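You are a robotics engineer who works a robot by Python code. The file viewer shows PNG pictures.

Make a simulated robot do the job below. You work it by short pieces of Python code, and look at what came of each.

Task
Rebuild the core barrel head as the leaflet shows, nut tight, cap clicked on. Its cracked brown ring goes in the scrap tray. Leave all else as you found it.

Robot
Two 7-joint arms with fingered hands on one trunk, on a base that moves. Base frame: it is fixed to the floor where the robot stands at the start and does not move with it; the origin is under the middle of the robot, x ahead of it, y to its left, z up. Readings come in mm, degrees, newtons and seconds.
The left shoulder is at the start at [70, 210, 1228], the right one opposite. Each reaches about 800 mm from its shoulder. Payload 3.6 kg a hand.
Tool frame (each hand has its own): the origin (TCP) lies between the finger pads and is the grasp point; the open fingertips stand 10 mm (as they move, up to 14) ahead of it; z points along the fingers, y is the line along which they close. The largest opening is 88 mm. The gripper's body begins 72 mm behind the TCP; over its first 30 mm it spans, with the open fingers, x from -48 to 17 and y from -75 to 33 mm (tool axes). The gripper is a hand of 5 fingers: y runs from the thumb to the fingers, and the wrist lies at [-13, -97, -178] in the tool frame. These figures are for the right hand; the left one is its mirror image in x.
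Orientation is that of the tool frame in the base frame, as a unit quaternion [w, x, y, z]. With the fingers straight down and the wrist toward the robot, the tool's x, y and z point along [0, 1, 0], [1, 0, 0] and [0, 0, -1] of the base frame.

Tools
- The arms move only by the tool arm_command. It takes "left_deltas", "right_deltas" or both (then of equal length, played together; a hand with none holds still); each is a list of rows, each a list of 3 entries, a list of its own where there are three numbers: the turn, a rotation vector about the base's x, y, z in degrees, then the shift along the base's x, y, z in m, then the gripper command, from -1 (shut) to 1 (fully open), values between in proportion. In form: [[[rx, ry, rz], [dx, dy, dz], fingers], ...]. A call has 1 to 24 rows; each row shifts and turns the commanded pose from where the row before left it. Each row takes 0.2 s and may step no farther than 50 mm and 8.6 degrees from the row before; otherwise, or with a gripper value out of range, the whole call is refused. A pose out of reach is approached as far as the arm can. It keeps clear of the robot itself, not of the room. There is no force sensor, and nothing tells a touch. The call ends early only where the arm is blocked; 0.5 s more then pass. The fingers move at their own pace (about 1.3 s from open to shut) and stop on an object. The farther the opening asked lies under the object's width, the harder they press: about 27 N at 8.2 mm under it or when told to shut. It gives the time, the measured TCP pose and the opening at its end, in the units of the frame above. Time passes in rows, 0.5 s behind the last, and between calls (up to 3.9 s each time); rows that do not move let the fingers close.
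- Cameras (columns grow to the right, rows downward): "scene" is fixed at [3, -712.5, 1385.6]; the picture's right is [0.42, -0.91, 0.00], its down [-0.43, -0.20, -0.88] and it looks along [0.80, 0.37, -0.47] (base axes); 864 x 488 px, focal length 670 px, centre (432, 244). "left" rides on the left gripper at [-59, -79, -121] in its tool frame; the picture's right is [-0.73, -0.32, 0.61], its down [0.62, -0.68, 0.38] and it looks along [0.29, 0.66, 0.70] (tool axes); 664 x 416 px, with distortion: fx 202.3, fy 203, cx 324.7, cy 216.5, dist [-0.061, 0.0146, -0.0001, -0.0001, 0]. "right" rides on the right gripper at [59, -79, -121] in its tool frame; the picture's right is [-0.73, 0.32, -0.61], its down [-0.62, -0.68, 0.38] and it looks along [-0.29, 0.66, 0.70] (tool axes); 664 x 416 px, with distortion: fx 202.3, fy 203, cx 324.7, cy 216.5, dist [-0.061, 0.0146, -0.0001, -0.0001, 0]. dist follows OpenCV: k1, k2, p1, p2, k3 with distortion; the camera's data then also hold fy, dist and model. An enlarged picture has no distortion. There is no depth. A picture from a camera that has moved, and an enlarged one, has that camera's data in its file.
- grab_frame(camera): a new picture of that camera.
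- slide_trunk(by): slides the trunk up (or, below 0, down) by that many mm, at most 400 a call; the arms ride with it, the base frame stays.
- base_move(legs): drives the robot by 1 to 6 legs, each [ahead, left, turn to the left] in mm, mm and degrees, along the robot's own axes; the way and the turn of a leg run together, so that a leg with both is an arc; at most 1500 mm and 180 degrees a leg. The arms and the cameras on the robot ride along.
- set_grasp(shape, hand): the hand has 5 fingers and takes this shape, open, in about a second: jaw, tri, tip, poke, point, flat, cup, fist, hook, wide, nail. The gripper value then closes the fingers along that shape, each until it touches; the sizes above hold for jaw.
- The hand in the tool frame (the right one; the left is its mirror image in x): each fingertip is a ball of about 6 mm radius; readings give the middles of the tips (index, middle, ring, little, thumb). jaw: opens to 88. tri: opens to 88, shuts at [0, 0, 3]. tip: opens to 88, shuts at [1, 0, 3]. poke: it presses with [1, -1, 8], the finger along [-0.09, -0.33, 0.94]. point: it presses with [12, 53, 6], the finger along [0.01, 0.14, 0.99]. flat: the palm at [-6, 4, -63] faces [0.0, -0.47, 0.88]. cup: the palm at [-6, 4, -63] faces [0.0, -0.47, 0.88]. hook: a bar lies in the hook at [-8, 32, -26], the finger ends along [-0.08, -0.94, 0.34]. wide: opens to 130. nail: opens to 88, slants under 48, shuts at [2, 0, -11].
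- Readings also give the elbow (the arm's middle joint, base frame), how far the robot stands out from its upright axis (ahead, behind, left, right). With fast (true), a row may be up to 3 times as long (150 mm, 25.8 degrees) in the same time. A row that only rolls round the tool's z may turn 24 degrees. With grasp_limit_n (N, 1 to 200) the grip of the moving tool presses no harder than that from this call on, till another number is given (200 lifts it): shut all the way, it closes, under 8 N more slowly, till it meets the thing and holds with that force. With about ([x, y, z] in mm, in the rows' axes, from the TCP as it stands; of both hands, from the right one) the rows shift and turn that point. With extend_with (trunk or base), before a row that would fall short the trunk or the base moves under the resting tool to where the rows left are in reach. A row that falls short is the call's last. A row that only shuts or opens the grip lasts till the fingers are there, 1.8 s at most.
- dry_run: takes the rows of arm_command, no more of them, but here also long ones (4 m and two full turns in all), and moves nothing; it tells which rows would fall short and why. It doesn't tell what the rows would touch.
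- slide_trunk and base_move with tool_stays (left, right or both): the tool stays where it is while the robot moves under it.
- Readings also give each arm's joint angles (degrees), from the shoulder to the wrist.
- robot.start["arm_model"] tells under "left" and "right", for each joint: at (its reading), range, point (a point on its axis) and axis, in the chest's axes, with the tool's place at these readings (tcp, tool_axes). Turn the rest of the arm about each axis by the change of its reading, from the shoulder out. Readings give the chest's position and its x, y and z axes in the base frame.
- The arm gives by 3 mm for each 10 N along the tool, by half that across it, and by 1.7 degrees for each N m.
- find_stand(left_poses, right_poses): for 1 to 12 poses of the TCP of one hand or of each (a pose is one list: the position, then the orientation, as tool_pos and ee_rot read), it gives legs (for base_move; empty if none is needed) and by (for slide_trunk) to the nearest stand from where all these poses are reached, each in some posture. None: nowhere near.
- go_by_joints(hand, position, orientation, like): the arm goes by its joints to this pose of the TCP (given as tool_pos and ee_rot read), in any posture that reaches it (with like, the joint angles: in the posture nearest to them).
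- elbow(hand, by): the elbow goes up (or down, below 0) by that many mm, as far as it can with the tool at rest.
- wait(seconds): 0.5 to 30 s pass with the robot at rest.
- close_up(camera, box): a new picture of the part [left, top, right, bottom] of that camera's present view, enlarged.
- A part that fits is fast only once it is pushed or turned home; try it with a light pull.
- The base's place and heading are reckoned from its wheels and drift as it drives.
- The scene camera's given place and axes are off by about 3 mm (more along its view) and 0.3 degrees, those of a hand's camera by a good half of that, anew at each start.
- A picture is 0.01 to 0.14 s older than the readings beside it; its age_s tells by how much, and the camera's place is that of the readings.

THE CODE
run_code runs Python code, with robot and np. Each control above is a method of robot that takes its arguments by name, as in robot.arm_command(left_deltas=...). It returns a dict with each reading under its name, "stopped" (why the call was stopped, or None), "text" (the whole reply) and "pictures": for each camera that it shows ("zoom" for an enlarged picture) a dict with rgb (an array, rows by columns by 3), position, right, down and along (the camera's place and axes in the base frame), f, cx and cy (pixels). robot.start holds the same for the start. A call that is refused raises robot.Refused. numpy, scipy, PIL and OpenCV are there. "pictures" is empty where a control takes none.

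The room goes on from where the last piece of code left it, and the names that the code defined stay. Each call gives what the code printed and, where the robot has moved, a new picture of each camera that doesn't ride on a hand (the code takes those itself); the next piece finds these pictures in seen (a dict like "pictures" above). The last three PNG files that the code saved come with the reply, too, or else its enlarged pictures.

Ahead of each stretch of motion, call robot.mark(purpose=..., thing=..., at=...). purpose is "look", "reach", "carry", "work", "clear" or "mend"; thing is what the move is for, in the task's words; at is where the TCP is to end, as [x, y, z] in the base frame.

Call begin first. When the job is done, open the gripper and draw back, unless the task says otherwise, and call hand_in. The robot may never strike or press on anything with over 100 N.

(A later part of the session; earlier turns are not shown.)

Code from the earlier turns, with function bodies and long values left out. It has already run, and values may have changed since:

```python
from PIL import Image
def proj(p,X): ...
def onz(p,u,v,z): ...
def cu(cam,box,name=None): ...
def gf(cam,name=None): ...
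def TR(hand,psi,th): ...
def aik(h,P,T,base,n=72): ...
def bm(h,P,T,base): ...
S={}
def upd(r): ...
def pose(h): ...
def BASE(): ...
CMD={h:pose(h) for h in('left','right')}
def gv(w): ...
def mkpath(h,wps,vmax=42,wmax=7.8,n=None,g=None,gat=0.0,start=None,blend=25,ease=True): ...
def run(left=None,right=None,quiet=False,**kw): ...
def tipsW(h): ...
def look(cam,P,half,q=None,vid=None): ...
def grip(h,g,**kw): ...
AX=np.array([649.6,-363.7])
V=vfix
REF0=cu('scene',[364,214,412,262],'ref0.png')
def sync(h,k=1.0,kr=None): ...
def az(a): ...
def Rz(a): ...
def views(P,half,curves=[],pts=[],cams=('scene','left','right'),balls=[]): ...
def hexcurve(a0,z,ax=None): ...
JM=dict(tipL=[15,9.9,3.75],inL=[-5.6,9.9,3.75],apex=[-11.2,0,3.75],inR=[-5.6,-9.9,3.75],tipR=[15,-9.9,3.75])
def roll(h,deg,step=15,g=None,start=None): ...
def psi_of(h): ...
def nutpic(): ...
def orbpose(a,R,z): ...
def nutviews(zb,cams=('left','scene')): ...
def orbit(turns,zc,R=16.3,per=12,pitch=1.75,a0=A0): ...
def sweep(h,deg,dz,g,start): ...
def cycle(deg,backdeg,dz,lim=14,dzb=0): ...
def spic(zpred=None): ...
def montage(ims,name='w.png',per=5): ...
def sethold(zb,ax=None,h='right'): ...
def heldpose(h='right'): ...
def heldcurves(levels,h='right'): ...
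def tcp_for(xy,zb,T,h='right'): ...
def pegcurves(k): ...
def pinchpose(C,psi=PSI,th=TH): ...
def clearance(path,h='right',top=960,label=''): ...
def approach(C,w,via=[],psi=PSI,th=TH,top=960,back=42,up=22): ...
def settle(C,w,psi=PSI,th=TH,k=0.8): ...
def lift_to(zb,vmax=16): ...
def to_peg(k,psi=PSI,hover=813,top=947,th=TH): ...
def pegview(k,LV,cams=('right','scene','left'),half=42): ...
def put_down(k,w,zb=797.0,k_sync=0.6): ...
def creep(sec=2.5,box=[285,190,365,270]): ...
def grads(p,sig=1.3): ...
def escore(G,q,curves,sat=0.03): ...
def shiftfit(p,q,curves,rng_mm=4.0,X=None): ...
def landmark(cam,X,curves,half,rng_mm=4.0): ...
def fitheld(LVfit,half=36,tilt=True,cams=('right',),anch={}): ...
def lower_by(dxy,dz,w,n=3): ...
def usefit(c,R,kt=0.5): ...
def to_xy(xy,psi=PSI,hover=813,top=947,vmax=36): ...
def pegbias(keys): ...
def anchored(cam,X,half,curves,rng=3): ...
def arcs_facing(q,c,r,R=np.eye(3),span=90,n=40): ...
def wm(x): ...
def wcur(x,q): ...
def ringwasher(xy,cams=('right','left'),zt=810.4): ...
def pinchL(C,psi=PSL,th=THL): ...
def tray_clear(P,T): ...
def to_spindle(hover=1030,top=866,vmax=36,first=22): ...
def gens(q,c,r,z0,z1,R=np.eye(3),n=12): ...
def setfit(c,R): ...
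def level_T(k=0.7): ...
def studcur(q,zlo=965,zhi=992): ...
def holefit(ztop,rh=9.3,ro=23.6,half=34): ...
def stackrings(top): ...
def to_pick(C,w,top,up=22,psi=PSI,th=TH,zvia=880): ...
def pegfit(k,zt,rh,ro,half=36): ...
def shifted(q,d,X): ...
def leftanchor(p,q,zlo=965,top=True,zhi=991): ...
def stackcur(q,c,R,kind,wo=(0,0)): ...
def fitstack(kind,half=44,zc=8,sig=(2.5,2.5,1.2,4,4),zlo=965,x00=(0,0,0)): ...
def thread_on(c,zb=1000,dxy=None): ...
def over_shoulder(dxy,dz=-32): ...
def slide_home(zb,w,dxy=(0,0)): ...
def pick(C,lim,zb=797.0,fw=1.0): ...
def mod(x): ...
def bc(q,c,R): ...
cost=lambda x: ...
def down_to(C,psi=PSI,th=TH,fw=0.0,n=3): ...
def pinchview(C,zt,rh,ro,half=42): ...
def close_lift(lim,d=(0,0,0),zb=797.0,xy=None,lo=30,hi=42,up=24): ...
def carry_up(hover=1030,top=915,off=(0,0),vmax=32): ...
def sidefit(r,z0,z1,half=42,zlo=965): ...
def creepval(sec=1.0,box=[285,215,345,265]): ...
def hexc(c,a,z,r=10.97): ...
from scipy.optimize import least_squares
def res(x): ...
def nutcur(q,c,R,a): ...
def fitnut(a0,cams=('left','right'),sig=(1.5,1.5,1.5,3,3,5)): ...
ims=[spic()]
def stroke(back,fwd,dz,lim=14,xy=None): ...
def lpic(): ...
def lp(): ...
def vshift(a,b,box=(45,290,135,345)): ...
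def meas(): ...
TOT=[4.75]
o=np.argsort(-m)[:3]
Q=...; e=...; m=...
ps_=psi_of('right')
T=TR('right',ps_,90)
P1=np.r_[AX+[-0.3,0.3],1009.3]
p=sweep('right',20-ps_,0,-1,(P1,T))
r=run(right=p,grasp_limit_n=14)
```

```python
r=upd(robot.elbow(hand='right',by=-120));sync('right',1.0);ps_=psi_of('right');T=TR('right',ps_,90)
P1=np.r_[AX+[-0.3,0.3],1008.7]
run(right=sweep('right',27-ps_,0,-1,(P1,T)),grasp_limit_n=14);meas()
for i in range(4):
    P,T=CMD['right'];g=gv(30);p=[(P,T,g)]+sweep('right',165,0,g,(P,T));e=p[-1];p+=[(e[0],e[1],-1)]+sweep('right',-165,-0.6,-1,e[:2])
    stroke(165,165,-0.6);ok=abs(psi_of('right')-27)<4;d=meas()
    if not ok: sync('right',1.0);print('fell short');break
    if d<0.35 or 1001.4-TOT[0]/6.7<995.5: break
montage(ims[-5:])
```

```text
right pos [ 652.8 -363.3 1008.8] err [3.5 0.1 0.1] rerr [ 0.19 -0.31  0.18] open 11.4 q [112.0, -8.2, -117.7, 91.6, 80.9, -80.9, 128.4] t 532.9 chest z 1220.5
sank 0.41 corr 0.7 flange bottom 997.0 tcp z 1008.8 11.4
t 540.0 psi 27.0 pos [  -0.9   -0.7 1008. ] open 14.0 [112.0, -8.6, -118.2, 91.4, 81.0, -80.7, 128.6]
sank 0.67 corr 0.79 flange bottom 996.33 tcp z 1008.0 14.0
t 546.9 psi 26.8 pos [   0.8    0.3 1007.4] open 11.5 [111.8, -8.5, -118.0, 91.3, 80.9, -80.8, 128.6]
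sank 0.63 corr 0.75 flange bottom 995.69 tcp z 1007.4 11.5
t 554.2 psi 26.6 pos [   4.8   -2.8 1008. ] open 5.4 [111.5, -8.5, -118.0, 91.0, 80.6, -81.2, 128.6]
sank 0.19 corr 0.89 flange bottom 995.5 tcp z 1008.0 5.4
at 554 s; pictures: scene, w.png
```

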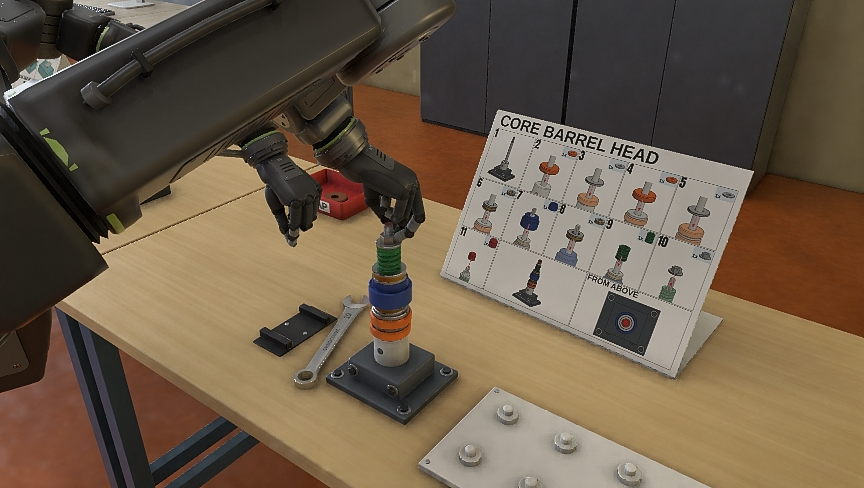

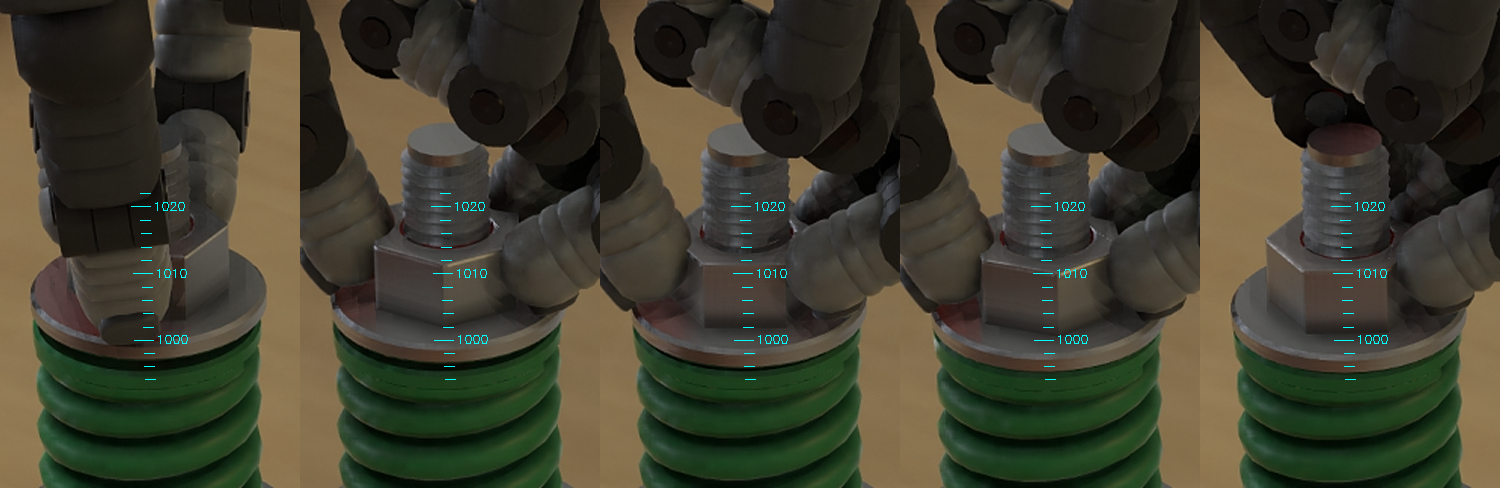

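```python
PR=np.array([590,-560,1060.]);robot.mark(purpose='clear',thing='nut',at=list(PR))
P,T=CMD['right'];g=gv(46)
p=[(P,T,g)]+mkpath('right',[(P+[0,0,42],Rz(12)@T),(np.array([635,-420,1072.]),TR('right',65,90)),(PR,TR('right',105,90))],vmax=34,g=g,start=(P,T));clearance(p[2:],top=1007)
run(right=p)
a=cu('scene',[364,214,412,262]);ref=REF0['rgb'] if isinstance(REF0,dict) else REF0
print(ref.shape,a['rgb'].shape);Image.fromarray(np.hstack([ref[:,180:680],a['rgb'][:,180:680]])).save('w.png')
```

```text
clear  {'cam': 145, 'brk': 157, 'wrist': 168, 'base': 127, 'body': 85, 'palm': 57, 'thenar': 82, 'thumb': 21, 'index': 22}
right pos [ 590.9 -562.6 1059.5] err [ 0.9 -2.6 -0.5] rerr [-0.09  0.07 -0.3 ] open 45.8 q [110.7, 45.0, -114.0, 103.2, 97.6, -41.2, 7.5] t 558.1 chest z 1219.7
(488, 864, 3) (488, 864, 3)
at 558 s; pictures: scene, w.png
```

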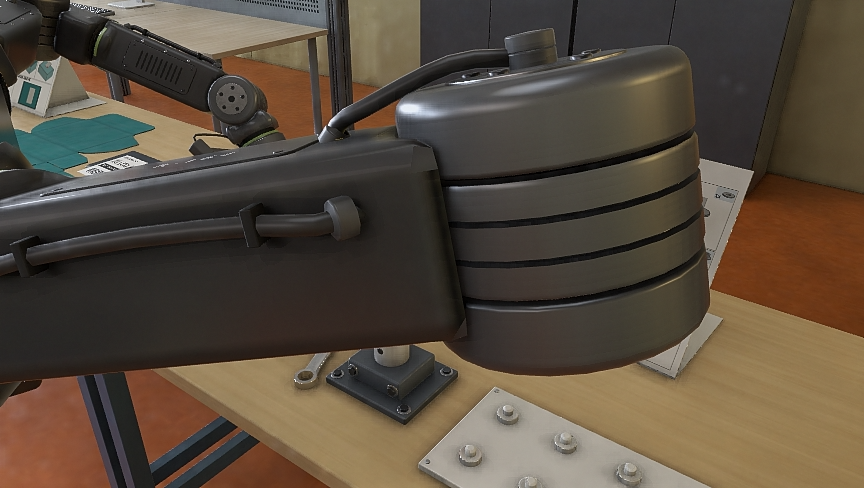

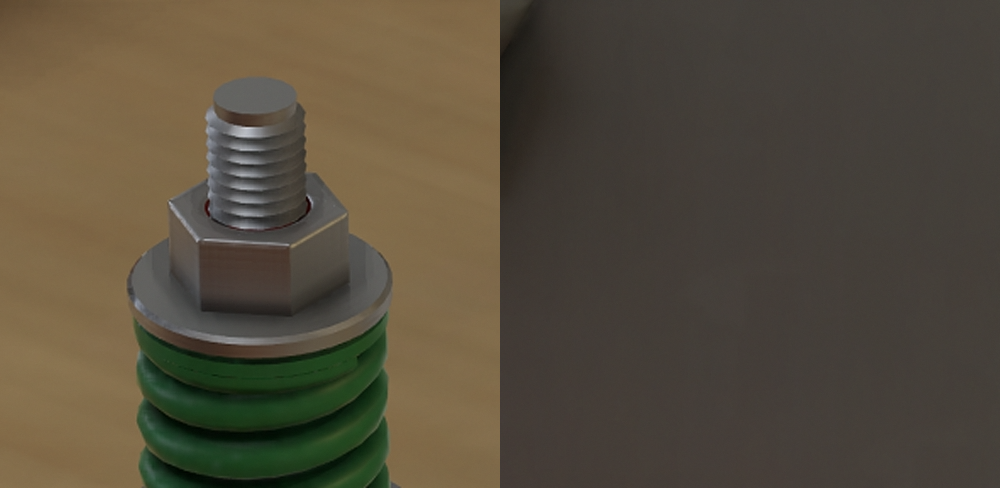

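```python
Q,m,e=aik('right',*pose('right'),BASE(),72);o=np.argsort(e[:,2]);print(S['right_elbow'],e[o[0]].round(),m[o[0]],Q[o[0]].round());print([(e[k].round().tolist(),int(m[k])) for k in o[::6]])
```

```text
[218.4, -667.4, 1292.7] [ 240. -648. 1113.] 0.6637504240477483 [ 61.  38. -46. 102.  69. -80.   2.]
[([240.0, -648.0, 1113.0], 0), ([219.0, -675.0, 1218.0], 23), ([224.0, -660.0, 1310.0], 26), ([237.0, -636.0, 1358.0], 9)]
at 558 s; pictures: none, as the robot has not moved
```

```python
f=V(gf('right'));Pn_,Tn_=pose('right')
camT=dict(pos=Tn_.T@(f['position']-Pn_),right=Tn_.T@f['right'],down=Tn_.T@f['down'],along=Tn_.T@f['along'])
def camat(P,T,f=f,cT=camT):
    q=dict(f);q['position']=P+T@cT['pos']
    for k in('right','down','along'): q[k]=T@cT[k]
    return q
b=BASE();out=[]
for x in (540,580,620):
  for y in (-520,-560):
    for z in (900,940,980):
      for psi in (90,105,120,135):
        for th in (45,60,75):
            P=np.array([x,y,z],float);T=TR('right',psi,th);Q,m,e=aik('right',P,T,b,36);k=(m>12)&(e[:,2]<1110)
            if not k.any(): continue
            q=camat(P,T);N=np.r_[AX,1003];uv=proj(q,N)[0];d=N-q['position']
            if d@q['along']>0.6*np.linalg.norm(d) and 60<uv[0]<330 and 40<uv[1]<380: out.append((round(np.linalg.norm(d)),round(np.degrees(np.arcsin(-d[2]/np.linalg.norm(d)))),x,y,z,psi,th,uv.round().tolist(),int(m[k].max()),int(e[k,2].min())))
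out.sort();print(*out[:25],sep='\n')
```

```text
(187, 23, 620, -520, 940, 90, 75, [153.0, 45.0], 27, 1044)
(206, 21, 620, -520, 940, 105, 75, [216.0, 48.0], 20, 1059)
(206, 33, 620, -520, 980, 90, 75, [165.0, 106.0], 18, 1100)
(215, 20, 620, -520, 940, 90, 60, [153.0, 102.0], 32, 1043)
(222, 19, 620, -520, 940, 120, 75, [267.0, 58.0], 16, 1101)
(229, 19, 620, -520, 940, 105, 60, [204.0, 92.0], 19, 1064)
(231, 18, 580, -520, 940, 105, 75, [257.0, 49.0], 24, 1069)
(231, 29, 580, -520, 980, 90, 75, [203.0, 92.0], 15, 1084)
(232, 30, 620, -520, 980, 90, 60, [173.0, 149.0], 23, 1065)
(233, 7, 620, -520, 900, 90, 45, [134.0, 100.0], 38, 1006)
(233, 29, 620, -560, 980, 90, 75, [117.0, 78.0], 19, 1077)
(238, 18, 580, -520, 940, 90, 60, [192.0, 88.0], 30, 1026)
(241, 16, 620, -520, 940, 90, 45, [164.0, 148.0], 32, 1019)
(244, 6, 620, -520, 900, 105, 45, [184.0, 86.0], 22, 1069)
(245, 17, 580, -520, 940, 120, 75, [303.0, 64.0], 13, 1083)
(246, 27, 580, -520, 980, 105, 75, [250.0, 93.0], 15, 1095)
(247, 18, 620, -560, 940, 90, 60, [112.0, 88.0], 31, 1055)
(250, 17, 580, -520, 940, 105, 60, [241.0, 84.0], 23, 1071)
(252, 16, 620, -520, 940, 105, 45, [205.0, 131.0], 18, 1086)
(254, 27, 580, -520, 980, 90, 60, [204.0, 131.0], 20, 1048)
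(255, 6, 580, -520, 900, 90, 45, [174.0, 87.0], 38, 1006)
(255, 25, 620, -520, 980, 90, 45, [187.0, 183.0], 25, 1058)
(255, 26, 580, -560, 980, 90, 75, [163.0, 68.0], 16, 1091)
(259, 26, 540, -520, 980, 90, 75, [231.0, 81.0], 20, 1069)
(260, 16, 540, -520, 940, 105, 75, [287.0, 50.0], 21, 1054)
at 558 s; pictures: none, as the robot has not moved
```

```python
PR=np.array([600,-520,950.]);robot.mark(purpose='look',thing='nut',at=list(PR))
p=mkpath('right',[(PR,TR('right',90,56))],vmax=34);clearance(p,top=1007);run(right=p);print(S['right_elbow'])
if S['right_elbow'][2]>1110: upd(robot.elbow(hand='right',by=1080-S['right_elbow'][2]));print(S['right_elbow'])
a=cu('scene',[364,214,412,262]);Image.fromarray(np.hstack([ref[:,180:680],a['rgb'][:,180:680]])).save('w.png');FT=a
views(np.r_[AX,1003],30,curves=[hexcurve(-1.3,1007.2)],cams=('right','left'));
```

```text
clear  {'cam': 182, 'brk': 215, 'wrist': 239, 'base': 206, 'body': 174, 'palm': 151, 'thenar': 171, 'thumb': 139, 'index': 122}
right pos [ 599.7 -522.5  949.6] err [-0.3 -2.5 -0.4] rerr [-0.21  0.04 -0.41] open 45.8 q [82.8, 44.6, -105.1, 91.6, 118.9, -28.1, 1.8] t 560.7 chest z 1231.0
[226.7, -672.9, 1194.3]
[207.1, -642.9, 1085.0]
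at 562 s; pictures: scene, w.png, v_right.png, v_left.png
```

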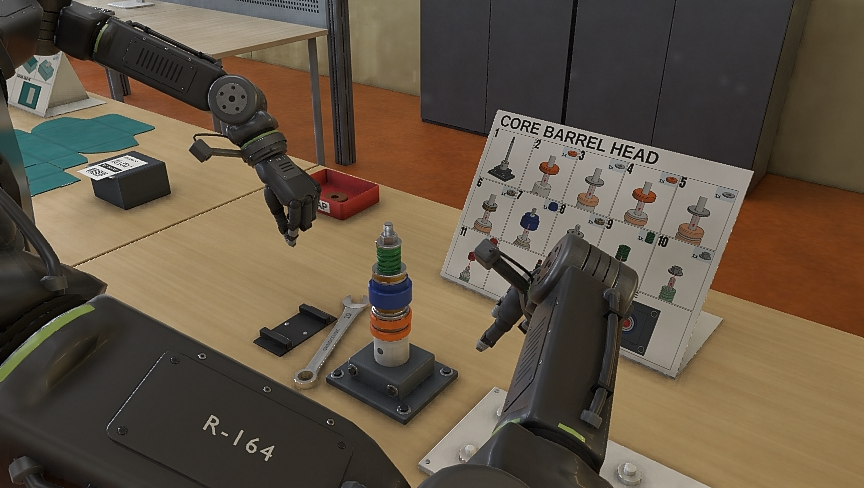

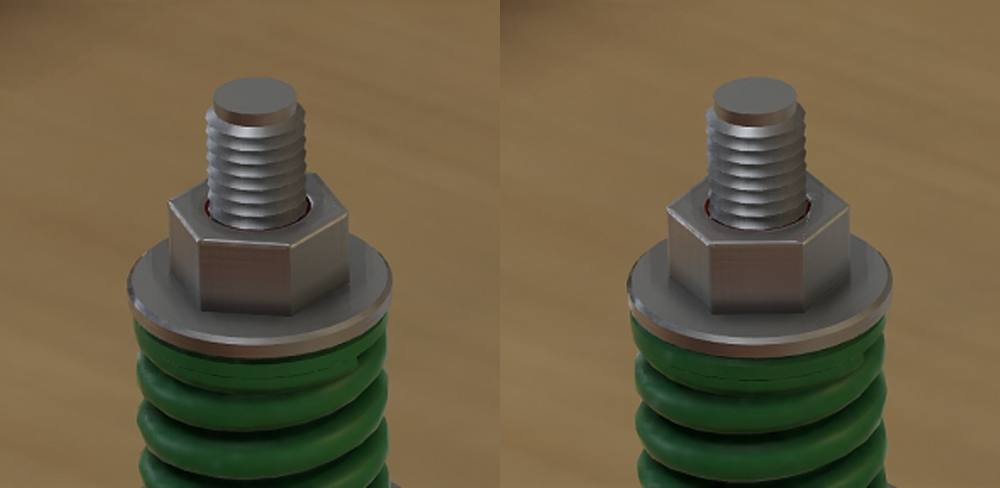

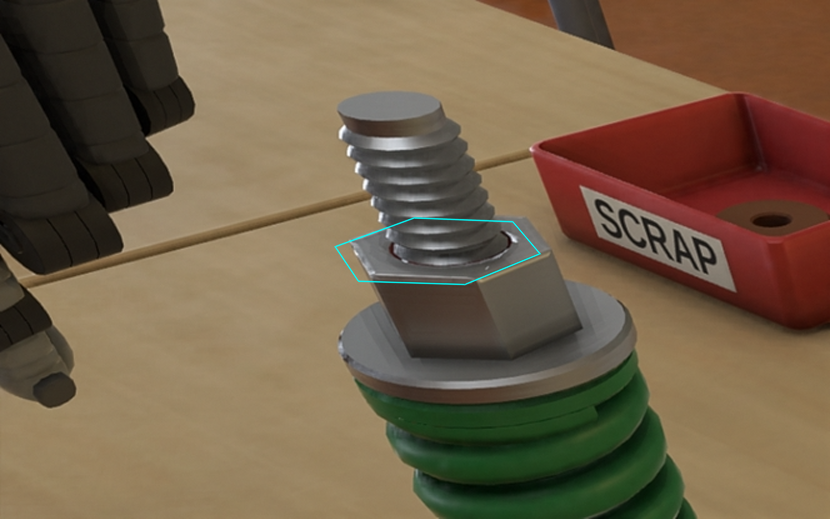

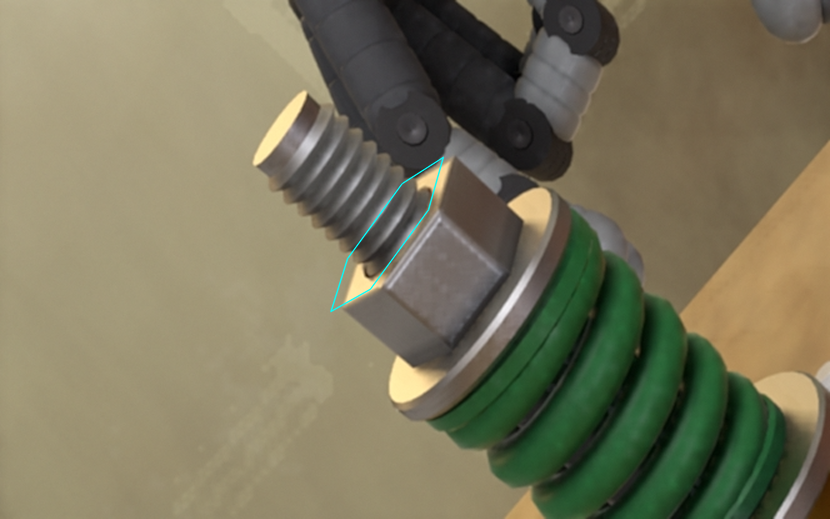

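```python
print('flange',vshift(ref,FT['rgb'],(320,300,560,356)),'stud',vshift(ref,FT['rgb'],(390,70,490,160)),'spring',vshift(ref,FT['rgb'],(330,385,560,480)))
ps={};
for c_ in ('scene','left','right'):
    try:
        p=look(c_,np.array([[565,-272,787],[760,-245,787]]),32);ps[c_]=p;Image.fromarray(p['rgb']).save('s_'+c_+'.png')
    except Exception as e: print(c_,e)
print(JM)
```

```text
flange (np.float32(0.9519047), np.float64(-0.25)) stud (np.float32(0.9887808), np.float64(0.0)) spring (np.float32(0.84096307), np.float64(2.5))
{'tipL': [15, 9.9, 3.75], 'inL': [-5.6, 9.9, 3.75], 'apex': [-11.2, 0, 3.75], 'inR': [-5.6, -9.9, 3.75], 'tipR': [15, -9.9, 3.75]}
at 562 s; pictures: s_scene.png, s_left.png, s_right.png
```

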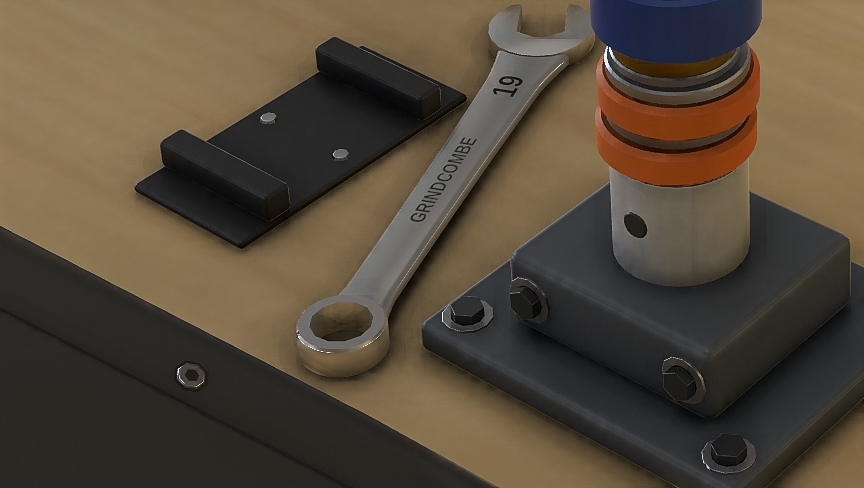

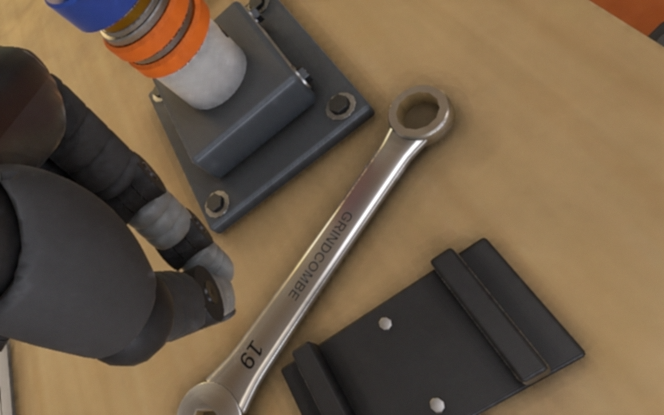

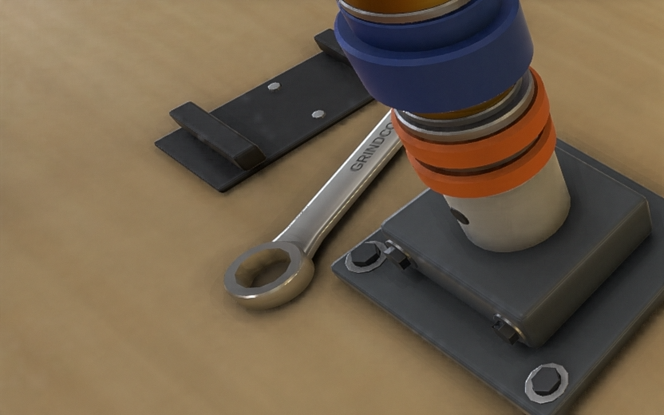

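```python
qs={c:V(ps[c]) for c in ps}
pix={'scene':(342,321),'left':(418,112),'right':(263,269)}
def tri3(pix,x0):
    s=least_squares(lambda x:np.concatenate([(proj(qs[c],x)[0]-pix[c])*np.linalg.norm(x-qs[c]['position'])/qs[c]['f'] for c in pix]),x0);return s.x,s.fun
RG,f_=tri3(pix,np.array([565,-272,793.]));print('ring top centre',RG,f_)
for uv in [(423,324),(515,256),(470,305)]: print(onz(qs['scene'],*uv,791))
print('rest plate',[onz(qs['scene'],*uv,783).round(1) for uv in [(135,188),(241,245),(467,97),(363,46)]])
J={c:look(c,np.array([755,-246,789.]),30) for c in('scene','left')}
for c in J: Image.fromarray(J[c]['rgb']).save('s_'+c+'.png')
```

```text
ring top centre [ 593.89 -259.71  791.09] [ 0.03  1.08 -1.59  0.86 -1.07  0.02]
[ 606.2  -284.81  791.  ]
[ 652.4  -293.59  791.  ]
[ 622.03 -293.89  791.  ]
rest plate [array([ 633.6, -137.5,  783. ]), array([ 622.7, -194.4,  783. ]), array([ 739.3, -217.4,  783. ]), array([ 751.7, -159.4,  783. ])]
at 562 s; pictures: s_scene.png, s_left.png
```

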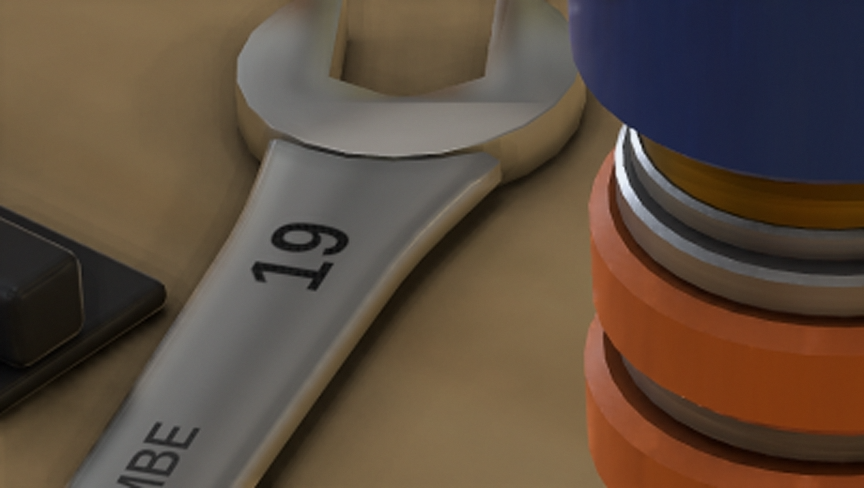

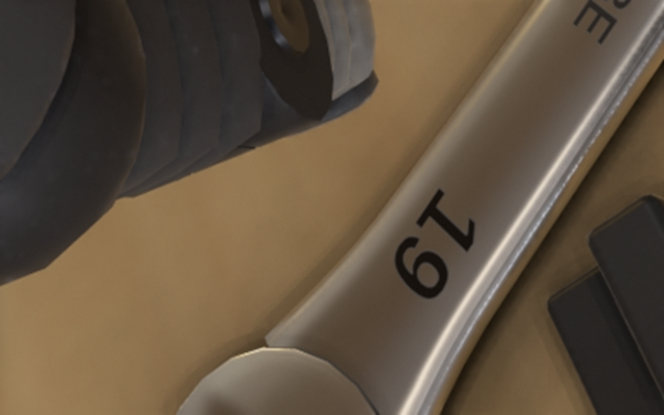

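```python
qj={c:V(J[c]) for c in J}
def tri2(q,pix,x0):
    s=least_squares(lambda x:np.concatenate([(proj(q[c],x)[0]-pix[c])*np.linalg.norm(x-q[c]['position'])/q[c]['f'] for c in pix]),x0);return s.x.round(1),s.fun.round(2)
print('9 loop',tri2(qj,{'scene':(300,238),'left':(415,262)},np.array([755,-246,789.])))
print('head/shank corner',tri2(qj,{'scene':(497,160),'left':(266,340)},np.array([775,-256,789.])))
for z in (787,788.5): print([onz(qj['scene'],*uv,z).round(1) for uv in [(331,77),(405,95),(485,76)]])
pl=look('left',np.array([702,-252,787.]),45);ql=V(pl);Image.fromarray(pl['rgb']).save('s_left.png')
psn=look('scene',np.array([702,-252,787.]),45);Image.fromarray(psn['rgb']).save('s_scene.png')
```

```text
9 loop (array([ 747.8, -231.4,  789.7]), array([-0.03,  0.03, -0.04,  0.  ]))
head/shank corner (array([ 775.9, -241.7,  786.4]), array([-0.64,  0.65, -0.86,  0.06]))
[array([ 783.5, -213.8,  787. ]), array([ 784. , -224.3,  787. ]), array([ 792.2, -231. ,  787. ])]
[array([ 781.6, -215. ,  788.5]), array([ 782.1, -225.5,  788.5]), array([ 790.2, -232.3,  788.5])]
at 562 s; pictures: s_left.png, s_scene.png
```

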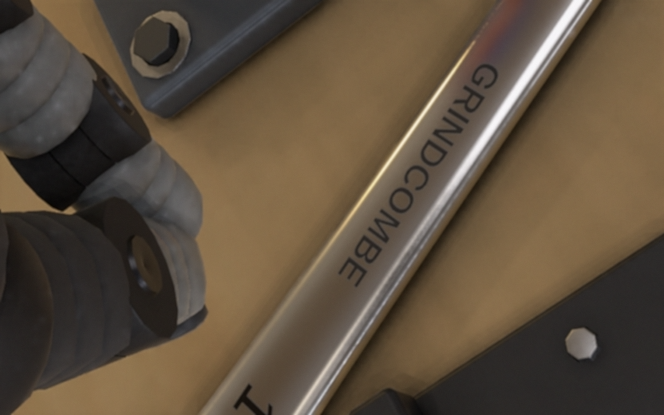

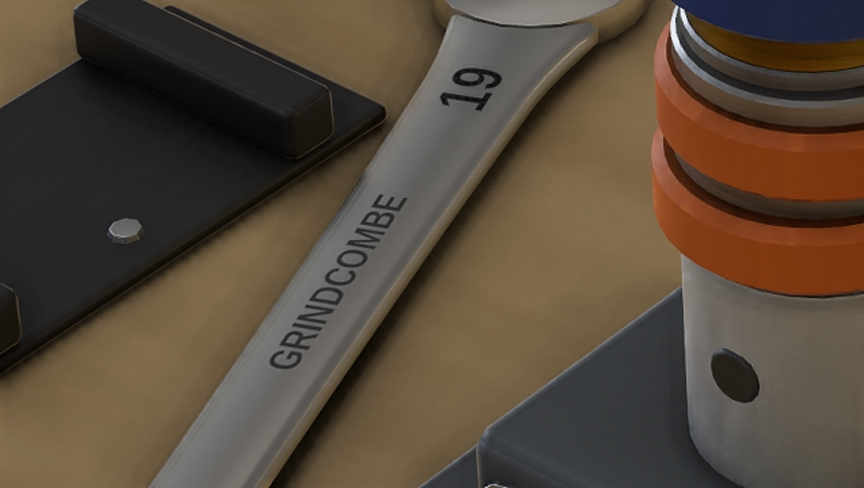

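```python
qq={'scene':V(psn),'left':ql};Lt=[]
for n,a,b_ in [('G',(286,358),(484,77)),('O',(354,261),(397,204)),('E',(388,203),(355,273))]:
    x,f_=tri2(qq,{'scene':a,'left':b_},np.array([700,-245,789.]));print(n,x,f_);Lt.append(x)
Lt=np.array(Lt);d=Lt[-1]-RG;print('azimuth from ring',np.degrees(np.arctan2(d[1],d[0])),'letters',np.degrees(np.arctan2(*(Lt[-1]-Lt[0])[[1,0]])),[np.hypot(*(x-RG)[:2]) for x in Lt])
print(onz(qq['scene'],386,112,783),onz(qq['scene'],300,157,783),onz(ql,152,115,783))
```

```text
G [ 657.8 -248.   789.3] [-0.67  0.4  -0.75  0.07]
O [ 689.5 -242.2  788.1] [-0.27  0.19 -0.32  0.03]
E [ 706.4 -238.2  788.4] [-0.76  0.56 -0.92  0.08]
azimuth from ring 10.824886474414273 letters 11.400590277339552 [np.float64(64.97185589772009), np.float64(97.19808648623295), np.float64(114.54566448736159)]
[ 738.99 -217.49  783.  ] [ 719.16 -210.92  783.  ] [ 721.03 -309.66  783.  ]
at 562 s; pictures: none, as the robot has not moved
```

```python
SP=np.array([701.0,-239.5,785.1]);TP=TR('left',190.7,90);print(bm('left',SP,TP,BASE()))
robot.mark(purpose='reach',thing='spanner',at=[SP[0],SP[1],778.0])
upd(robot.set_grasp(shape='nail',hand='left'));sync('left',0.5,0.5)
p=mkpath('left',[(SP+[2,0,70],TP),(SP+[2,0.3,22],TP)],vmax=28,g=gv(27));clearance(p,h='left',top=1007);run(left=p)
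print(S['left_fingertips'],tipsW('left'))
def shank(z=788.6,c=SP,a=10.7): return [np.array([np.r_[c[:2],z]+s*az(a)+sg*8.2*az(a+90) for s in(-45,40)]) for sg in(1,-1)]
views(SP+[0,0,10],45,curves=shank(785.1),balls=tipsW('left')[[0,4]],pts=[SP+[0,0,3.5]],cams=('scene','left','right'));
```

```text
43
clear  {'cam': 142, 'brk': 156, 'wrist': 149, 'base': 131, 'body': 99, 'palm': 61, 'thenar': 107, 'thumb': 85, 'index': 53}
left pos [ 703.1 -239.   808.8] err [0.1 0.2 1.7] rerr [ 0.23  0.02 -0.03] open 28.2 q [73.4, 60.1, -115.6, 104.2, 53.7, -18.2, 20.2] t 565.2 chest z 1229.0
[[-2.1, 18.3, -10.9], [6.7, -3.8, -40.0], [20.9, -5.7, -45.5], [30.7, -5.7, -51.9], [-1.0, -22.3, -10.7]] [[ 704.43 -257.42  819.63]
 [ 709.   -234.18  848.82]
 [ 722.6  -229.71  854.33]
 [ 732.23 -227.92  860.73]
 [ 697.99 -217.31  819.59]]
at 565 s; pictures: scene, v_scene.png, v_left.png, v_right.png
```

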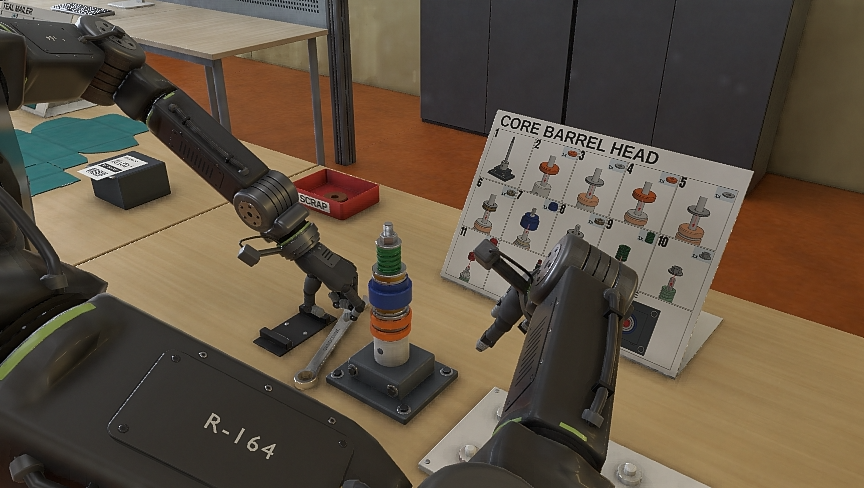

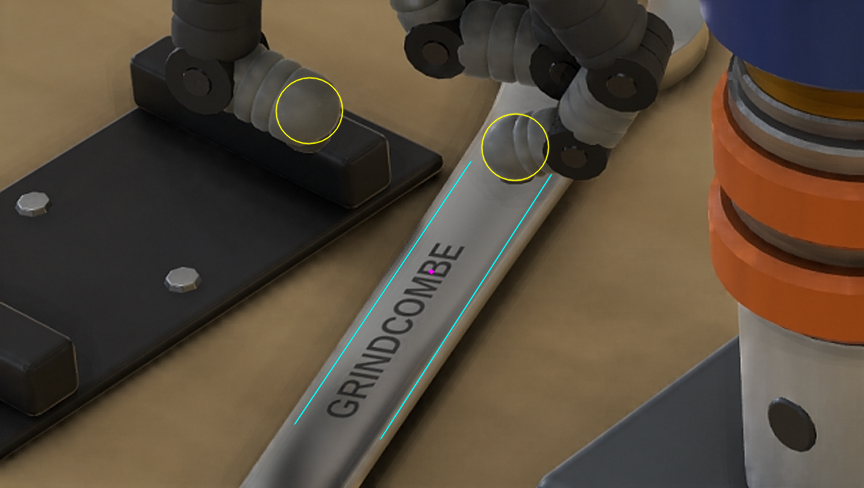

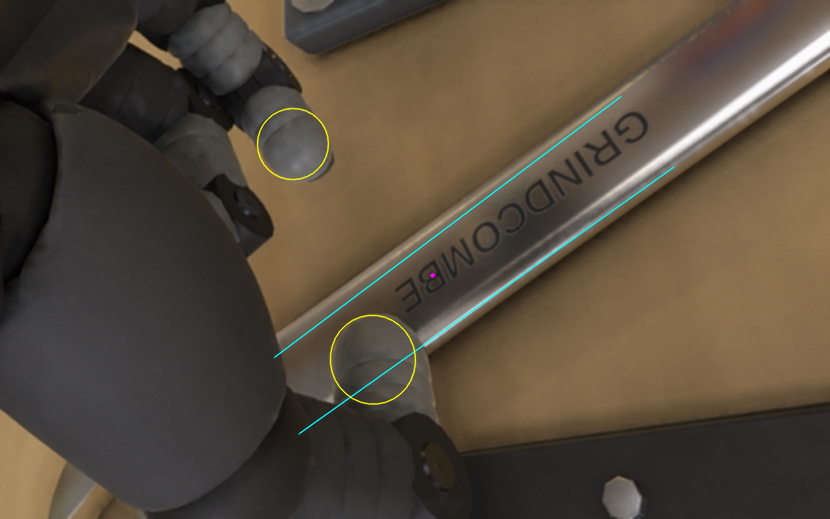

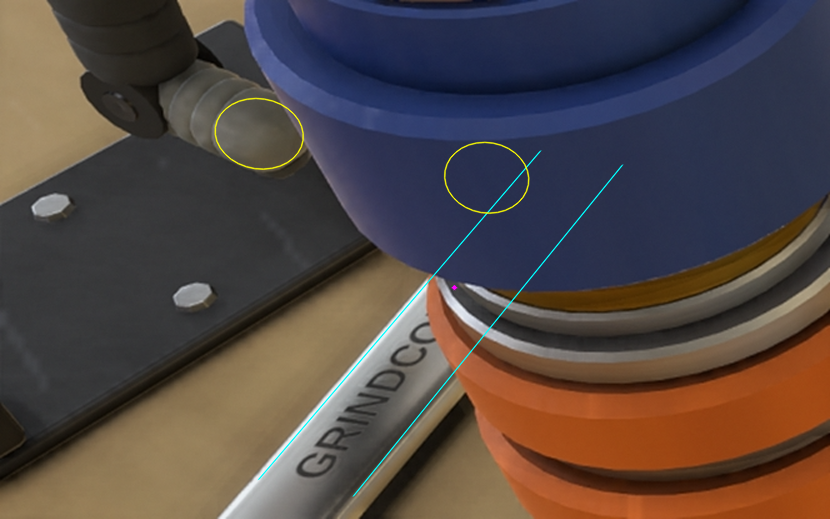

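```python
P,T=CMD['left'];Pm,_=pose('left');P1=P+[0.4,-2.3,778.6-Pm[2]+0.8]
run(left=mkpath('left',[(P+[0.4,-2.3,-14],T),(P1,T)],vmax=9));print(S['left_fingertips'],tipsW('left')[[0,4]])
views(SP,36,curves=[],balls=tipsW('left')[[0,4]],cams=('scene','left','right'));
```

```text
left pos [ 702.5 -241.5  778.5] err [-0.9  0.   0.8] rerr [ 0.23  0.02 -0.03] open 26.4 q [68.0, 57.1, -113.7, 99.1, 50.3, -15.6, 21.8] t 566.7 chest z 1228.9
[[-2.1, 18.3, -10.9], [7.3, -3.5, -39.1], [20.9, -5.7, -45.5], [30.7, -5.7, -51.9], [-2.2, -19.9, -11.0]] [[ 703.83 -259.92  789.33]
 [ 696.66 -222.4   789.58]]
at 567 s; pictures: scene, v_scene.png, v_left.png, v_right.png
```

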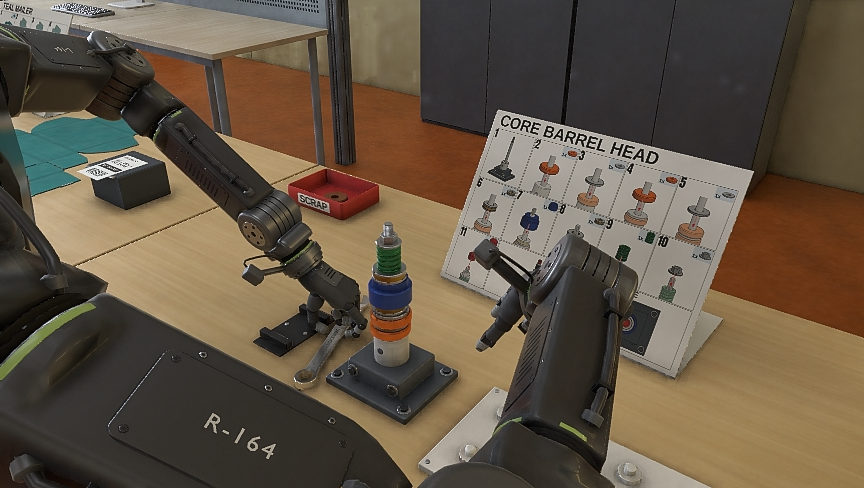

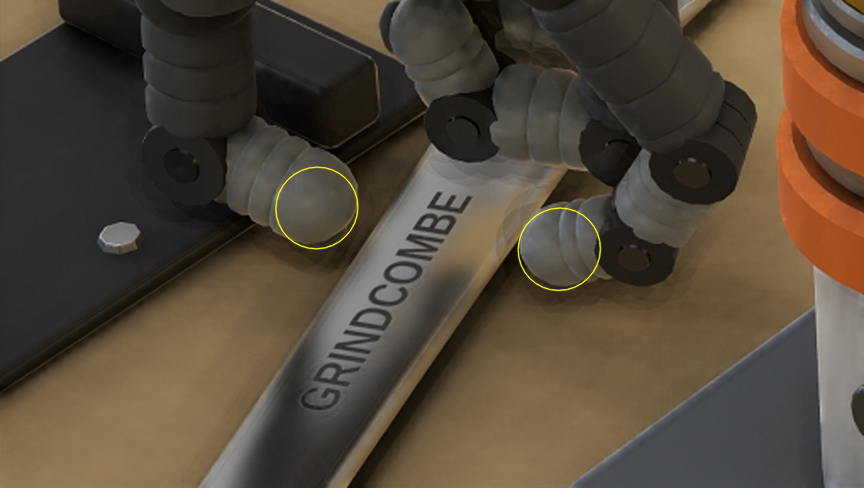

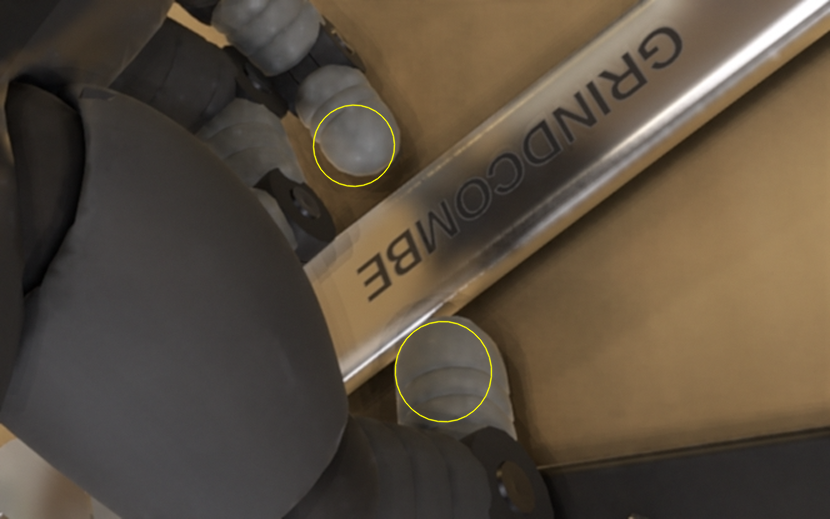

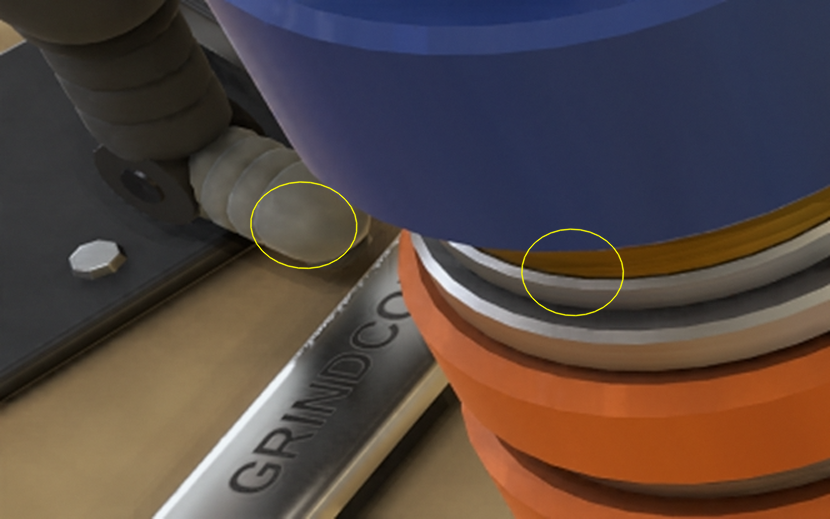

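```python
A0=look('scene',SP,30)
P,T=CMD['left'];run(left=mkpath('left',[(P+[0,0.3,-3.5],T)],n=2));print(S['left_fingertips'],tipsW('left')[[0,4]])
A1=look('scene',SP,30);Image.fromarray(np.hstack([A0['rgb'][:,60:800],A1['rgb'][:,60:800]])).save('w.png')
views(SP,30,curves=[],balls=tipsW('left')[[0,4]],cams=('left','right'));
```

```text
left pos [ 702.4 -240.4  776.6] err [-1.   0.8  2.4] rerr [ 0.23  0.02 -0.03] open 26.4 q [67.7, 56.9, -113.7, 98.6, 50.3, -15.3, 21.7] t 567.3 chest z 1229.0
[[-2.1, 18.3, -10.9], [7.3, -3.5, -39.1], [20.9, -5.7, -45.5], [30.7, -5.7, -51.9], [-2.2, -19.9, -11.0]] [[ 703.73 -258.82  787.43]
 [ 696.56 -221.3   787.68]]
at 567 s; pictures: scene, w.png, v_left.png, v_right.png
```

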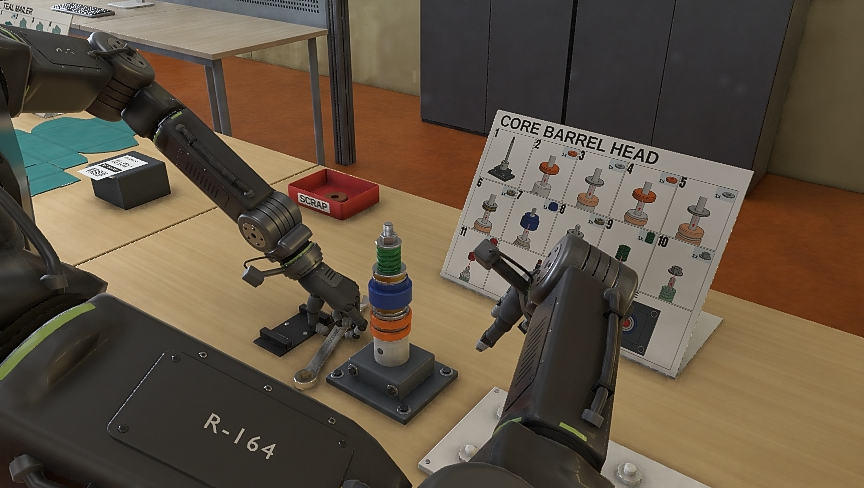

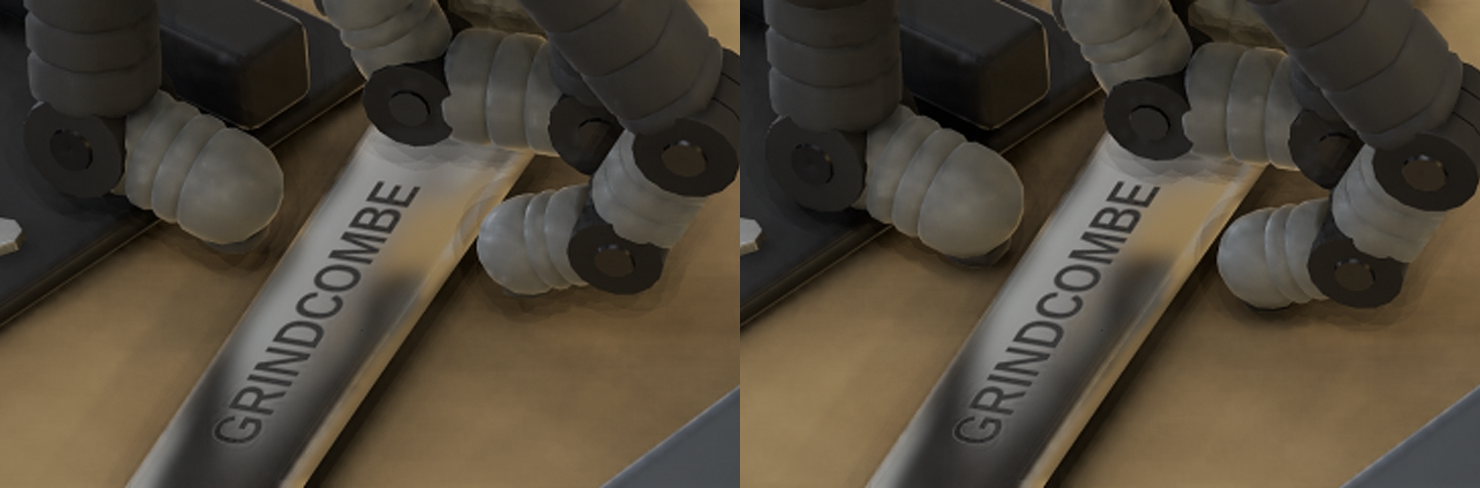

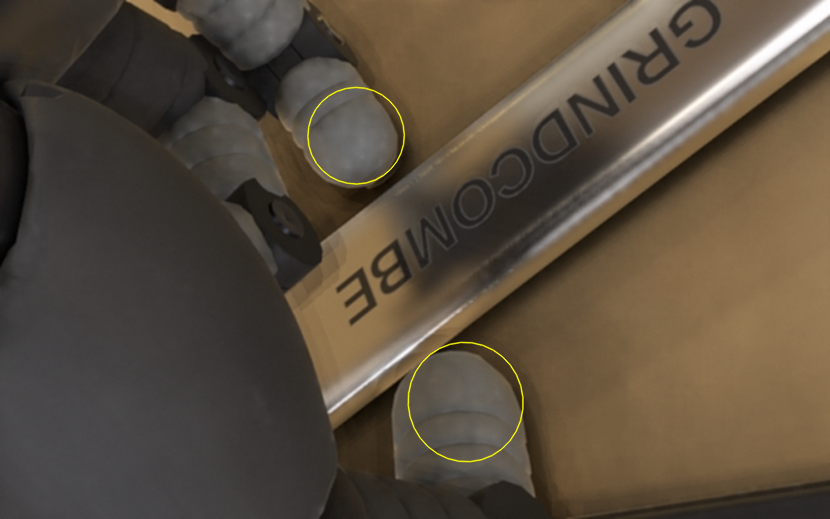

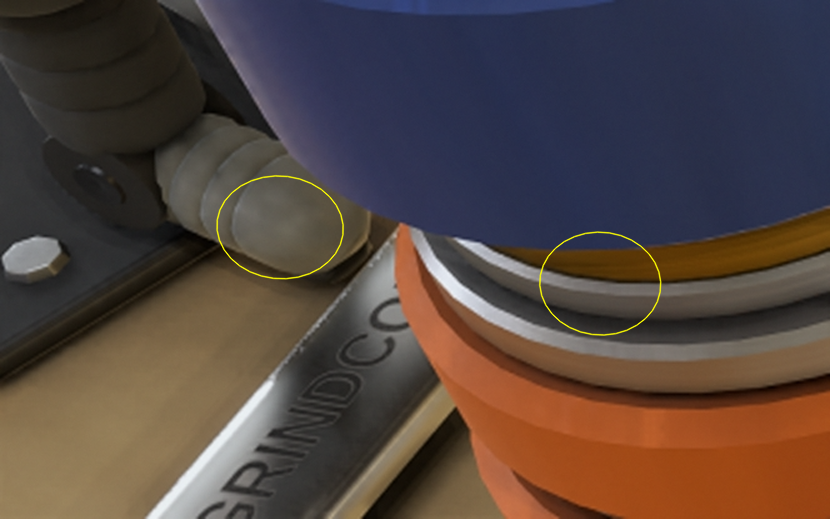

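```python
grip('left',-1,grasp_limit_n=10);print(tipsW('left')[[0,4]])
A2=look('scene',SP,30);Image.fromarray(np.hstack([A1['rgb'][:,60:800],A2['rgb'][:,60:800]])).save('w.png')
views(SP,30,curves=[],balls=tipsW('left')[[0,4]],cams=('left','right'));
```

```text
left pos [ 703.3 -240.1  775.2] err [-0.1  1.1  1. ] rerr [ 0.23  0.02 -0.03] open 15.6 q [67.4, 56.9, -113.6, 98.4, 50.1, -15.2, 21.8] t 569.3 chest z 1229.0
[[-2.1, 13.9, -10.5], [7.2, -2.3, -48.8], [20.8, -5.1, -54.0], [31.2, -5.2, -58.2], [-2.3, -15.4, -12.0]]
[[ 703.81 -254.19  785.64]
 [ 698.19 -225.44  787.26]]
at 569 s; pictures: scene, w.png, v_left.png, v_right.png
```

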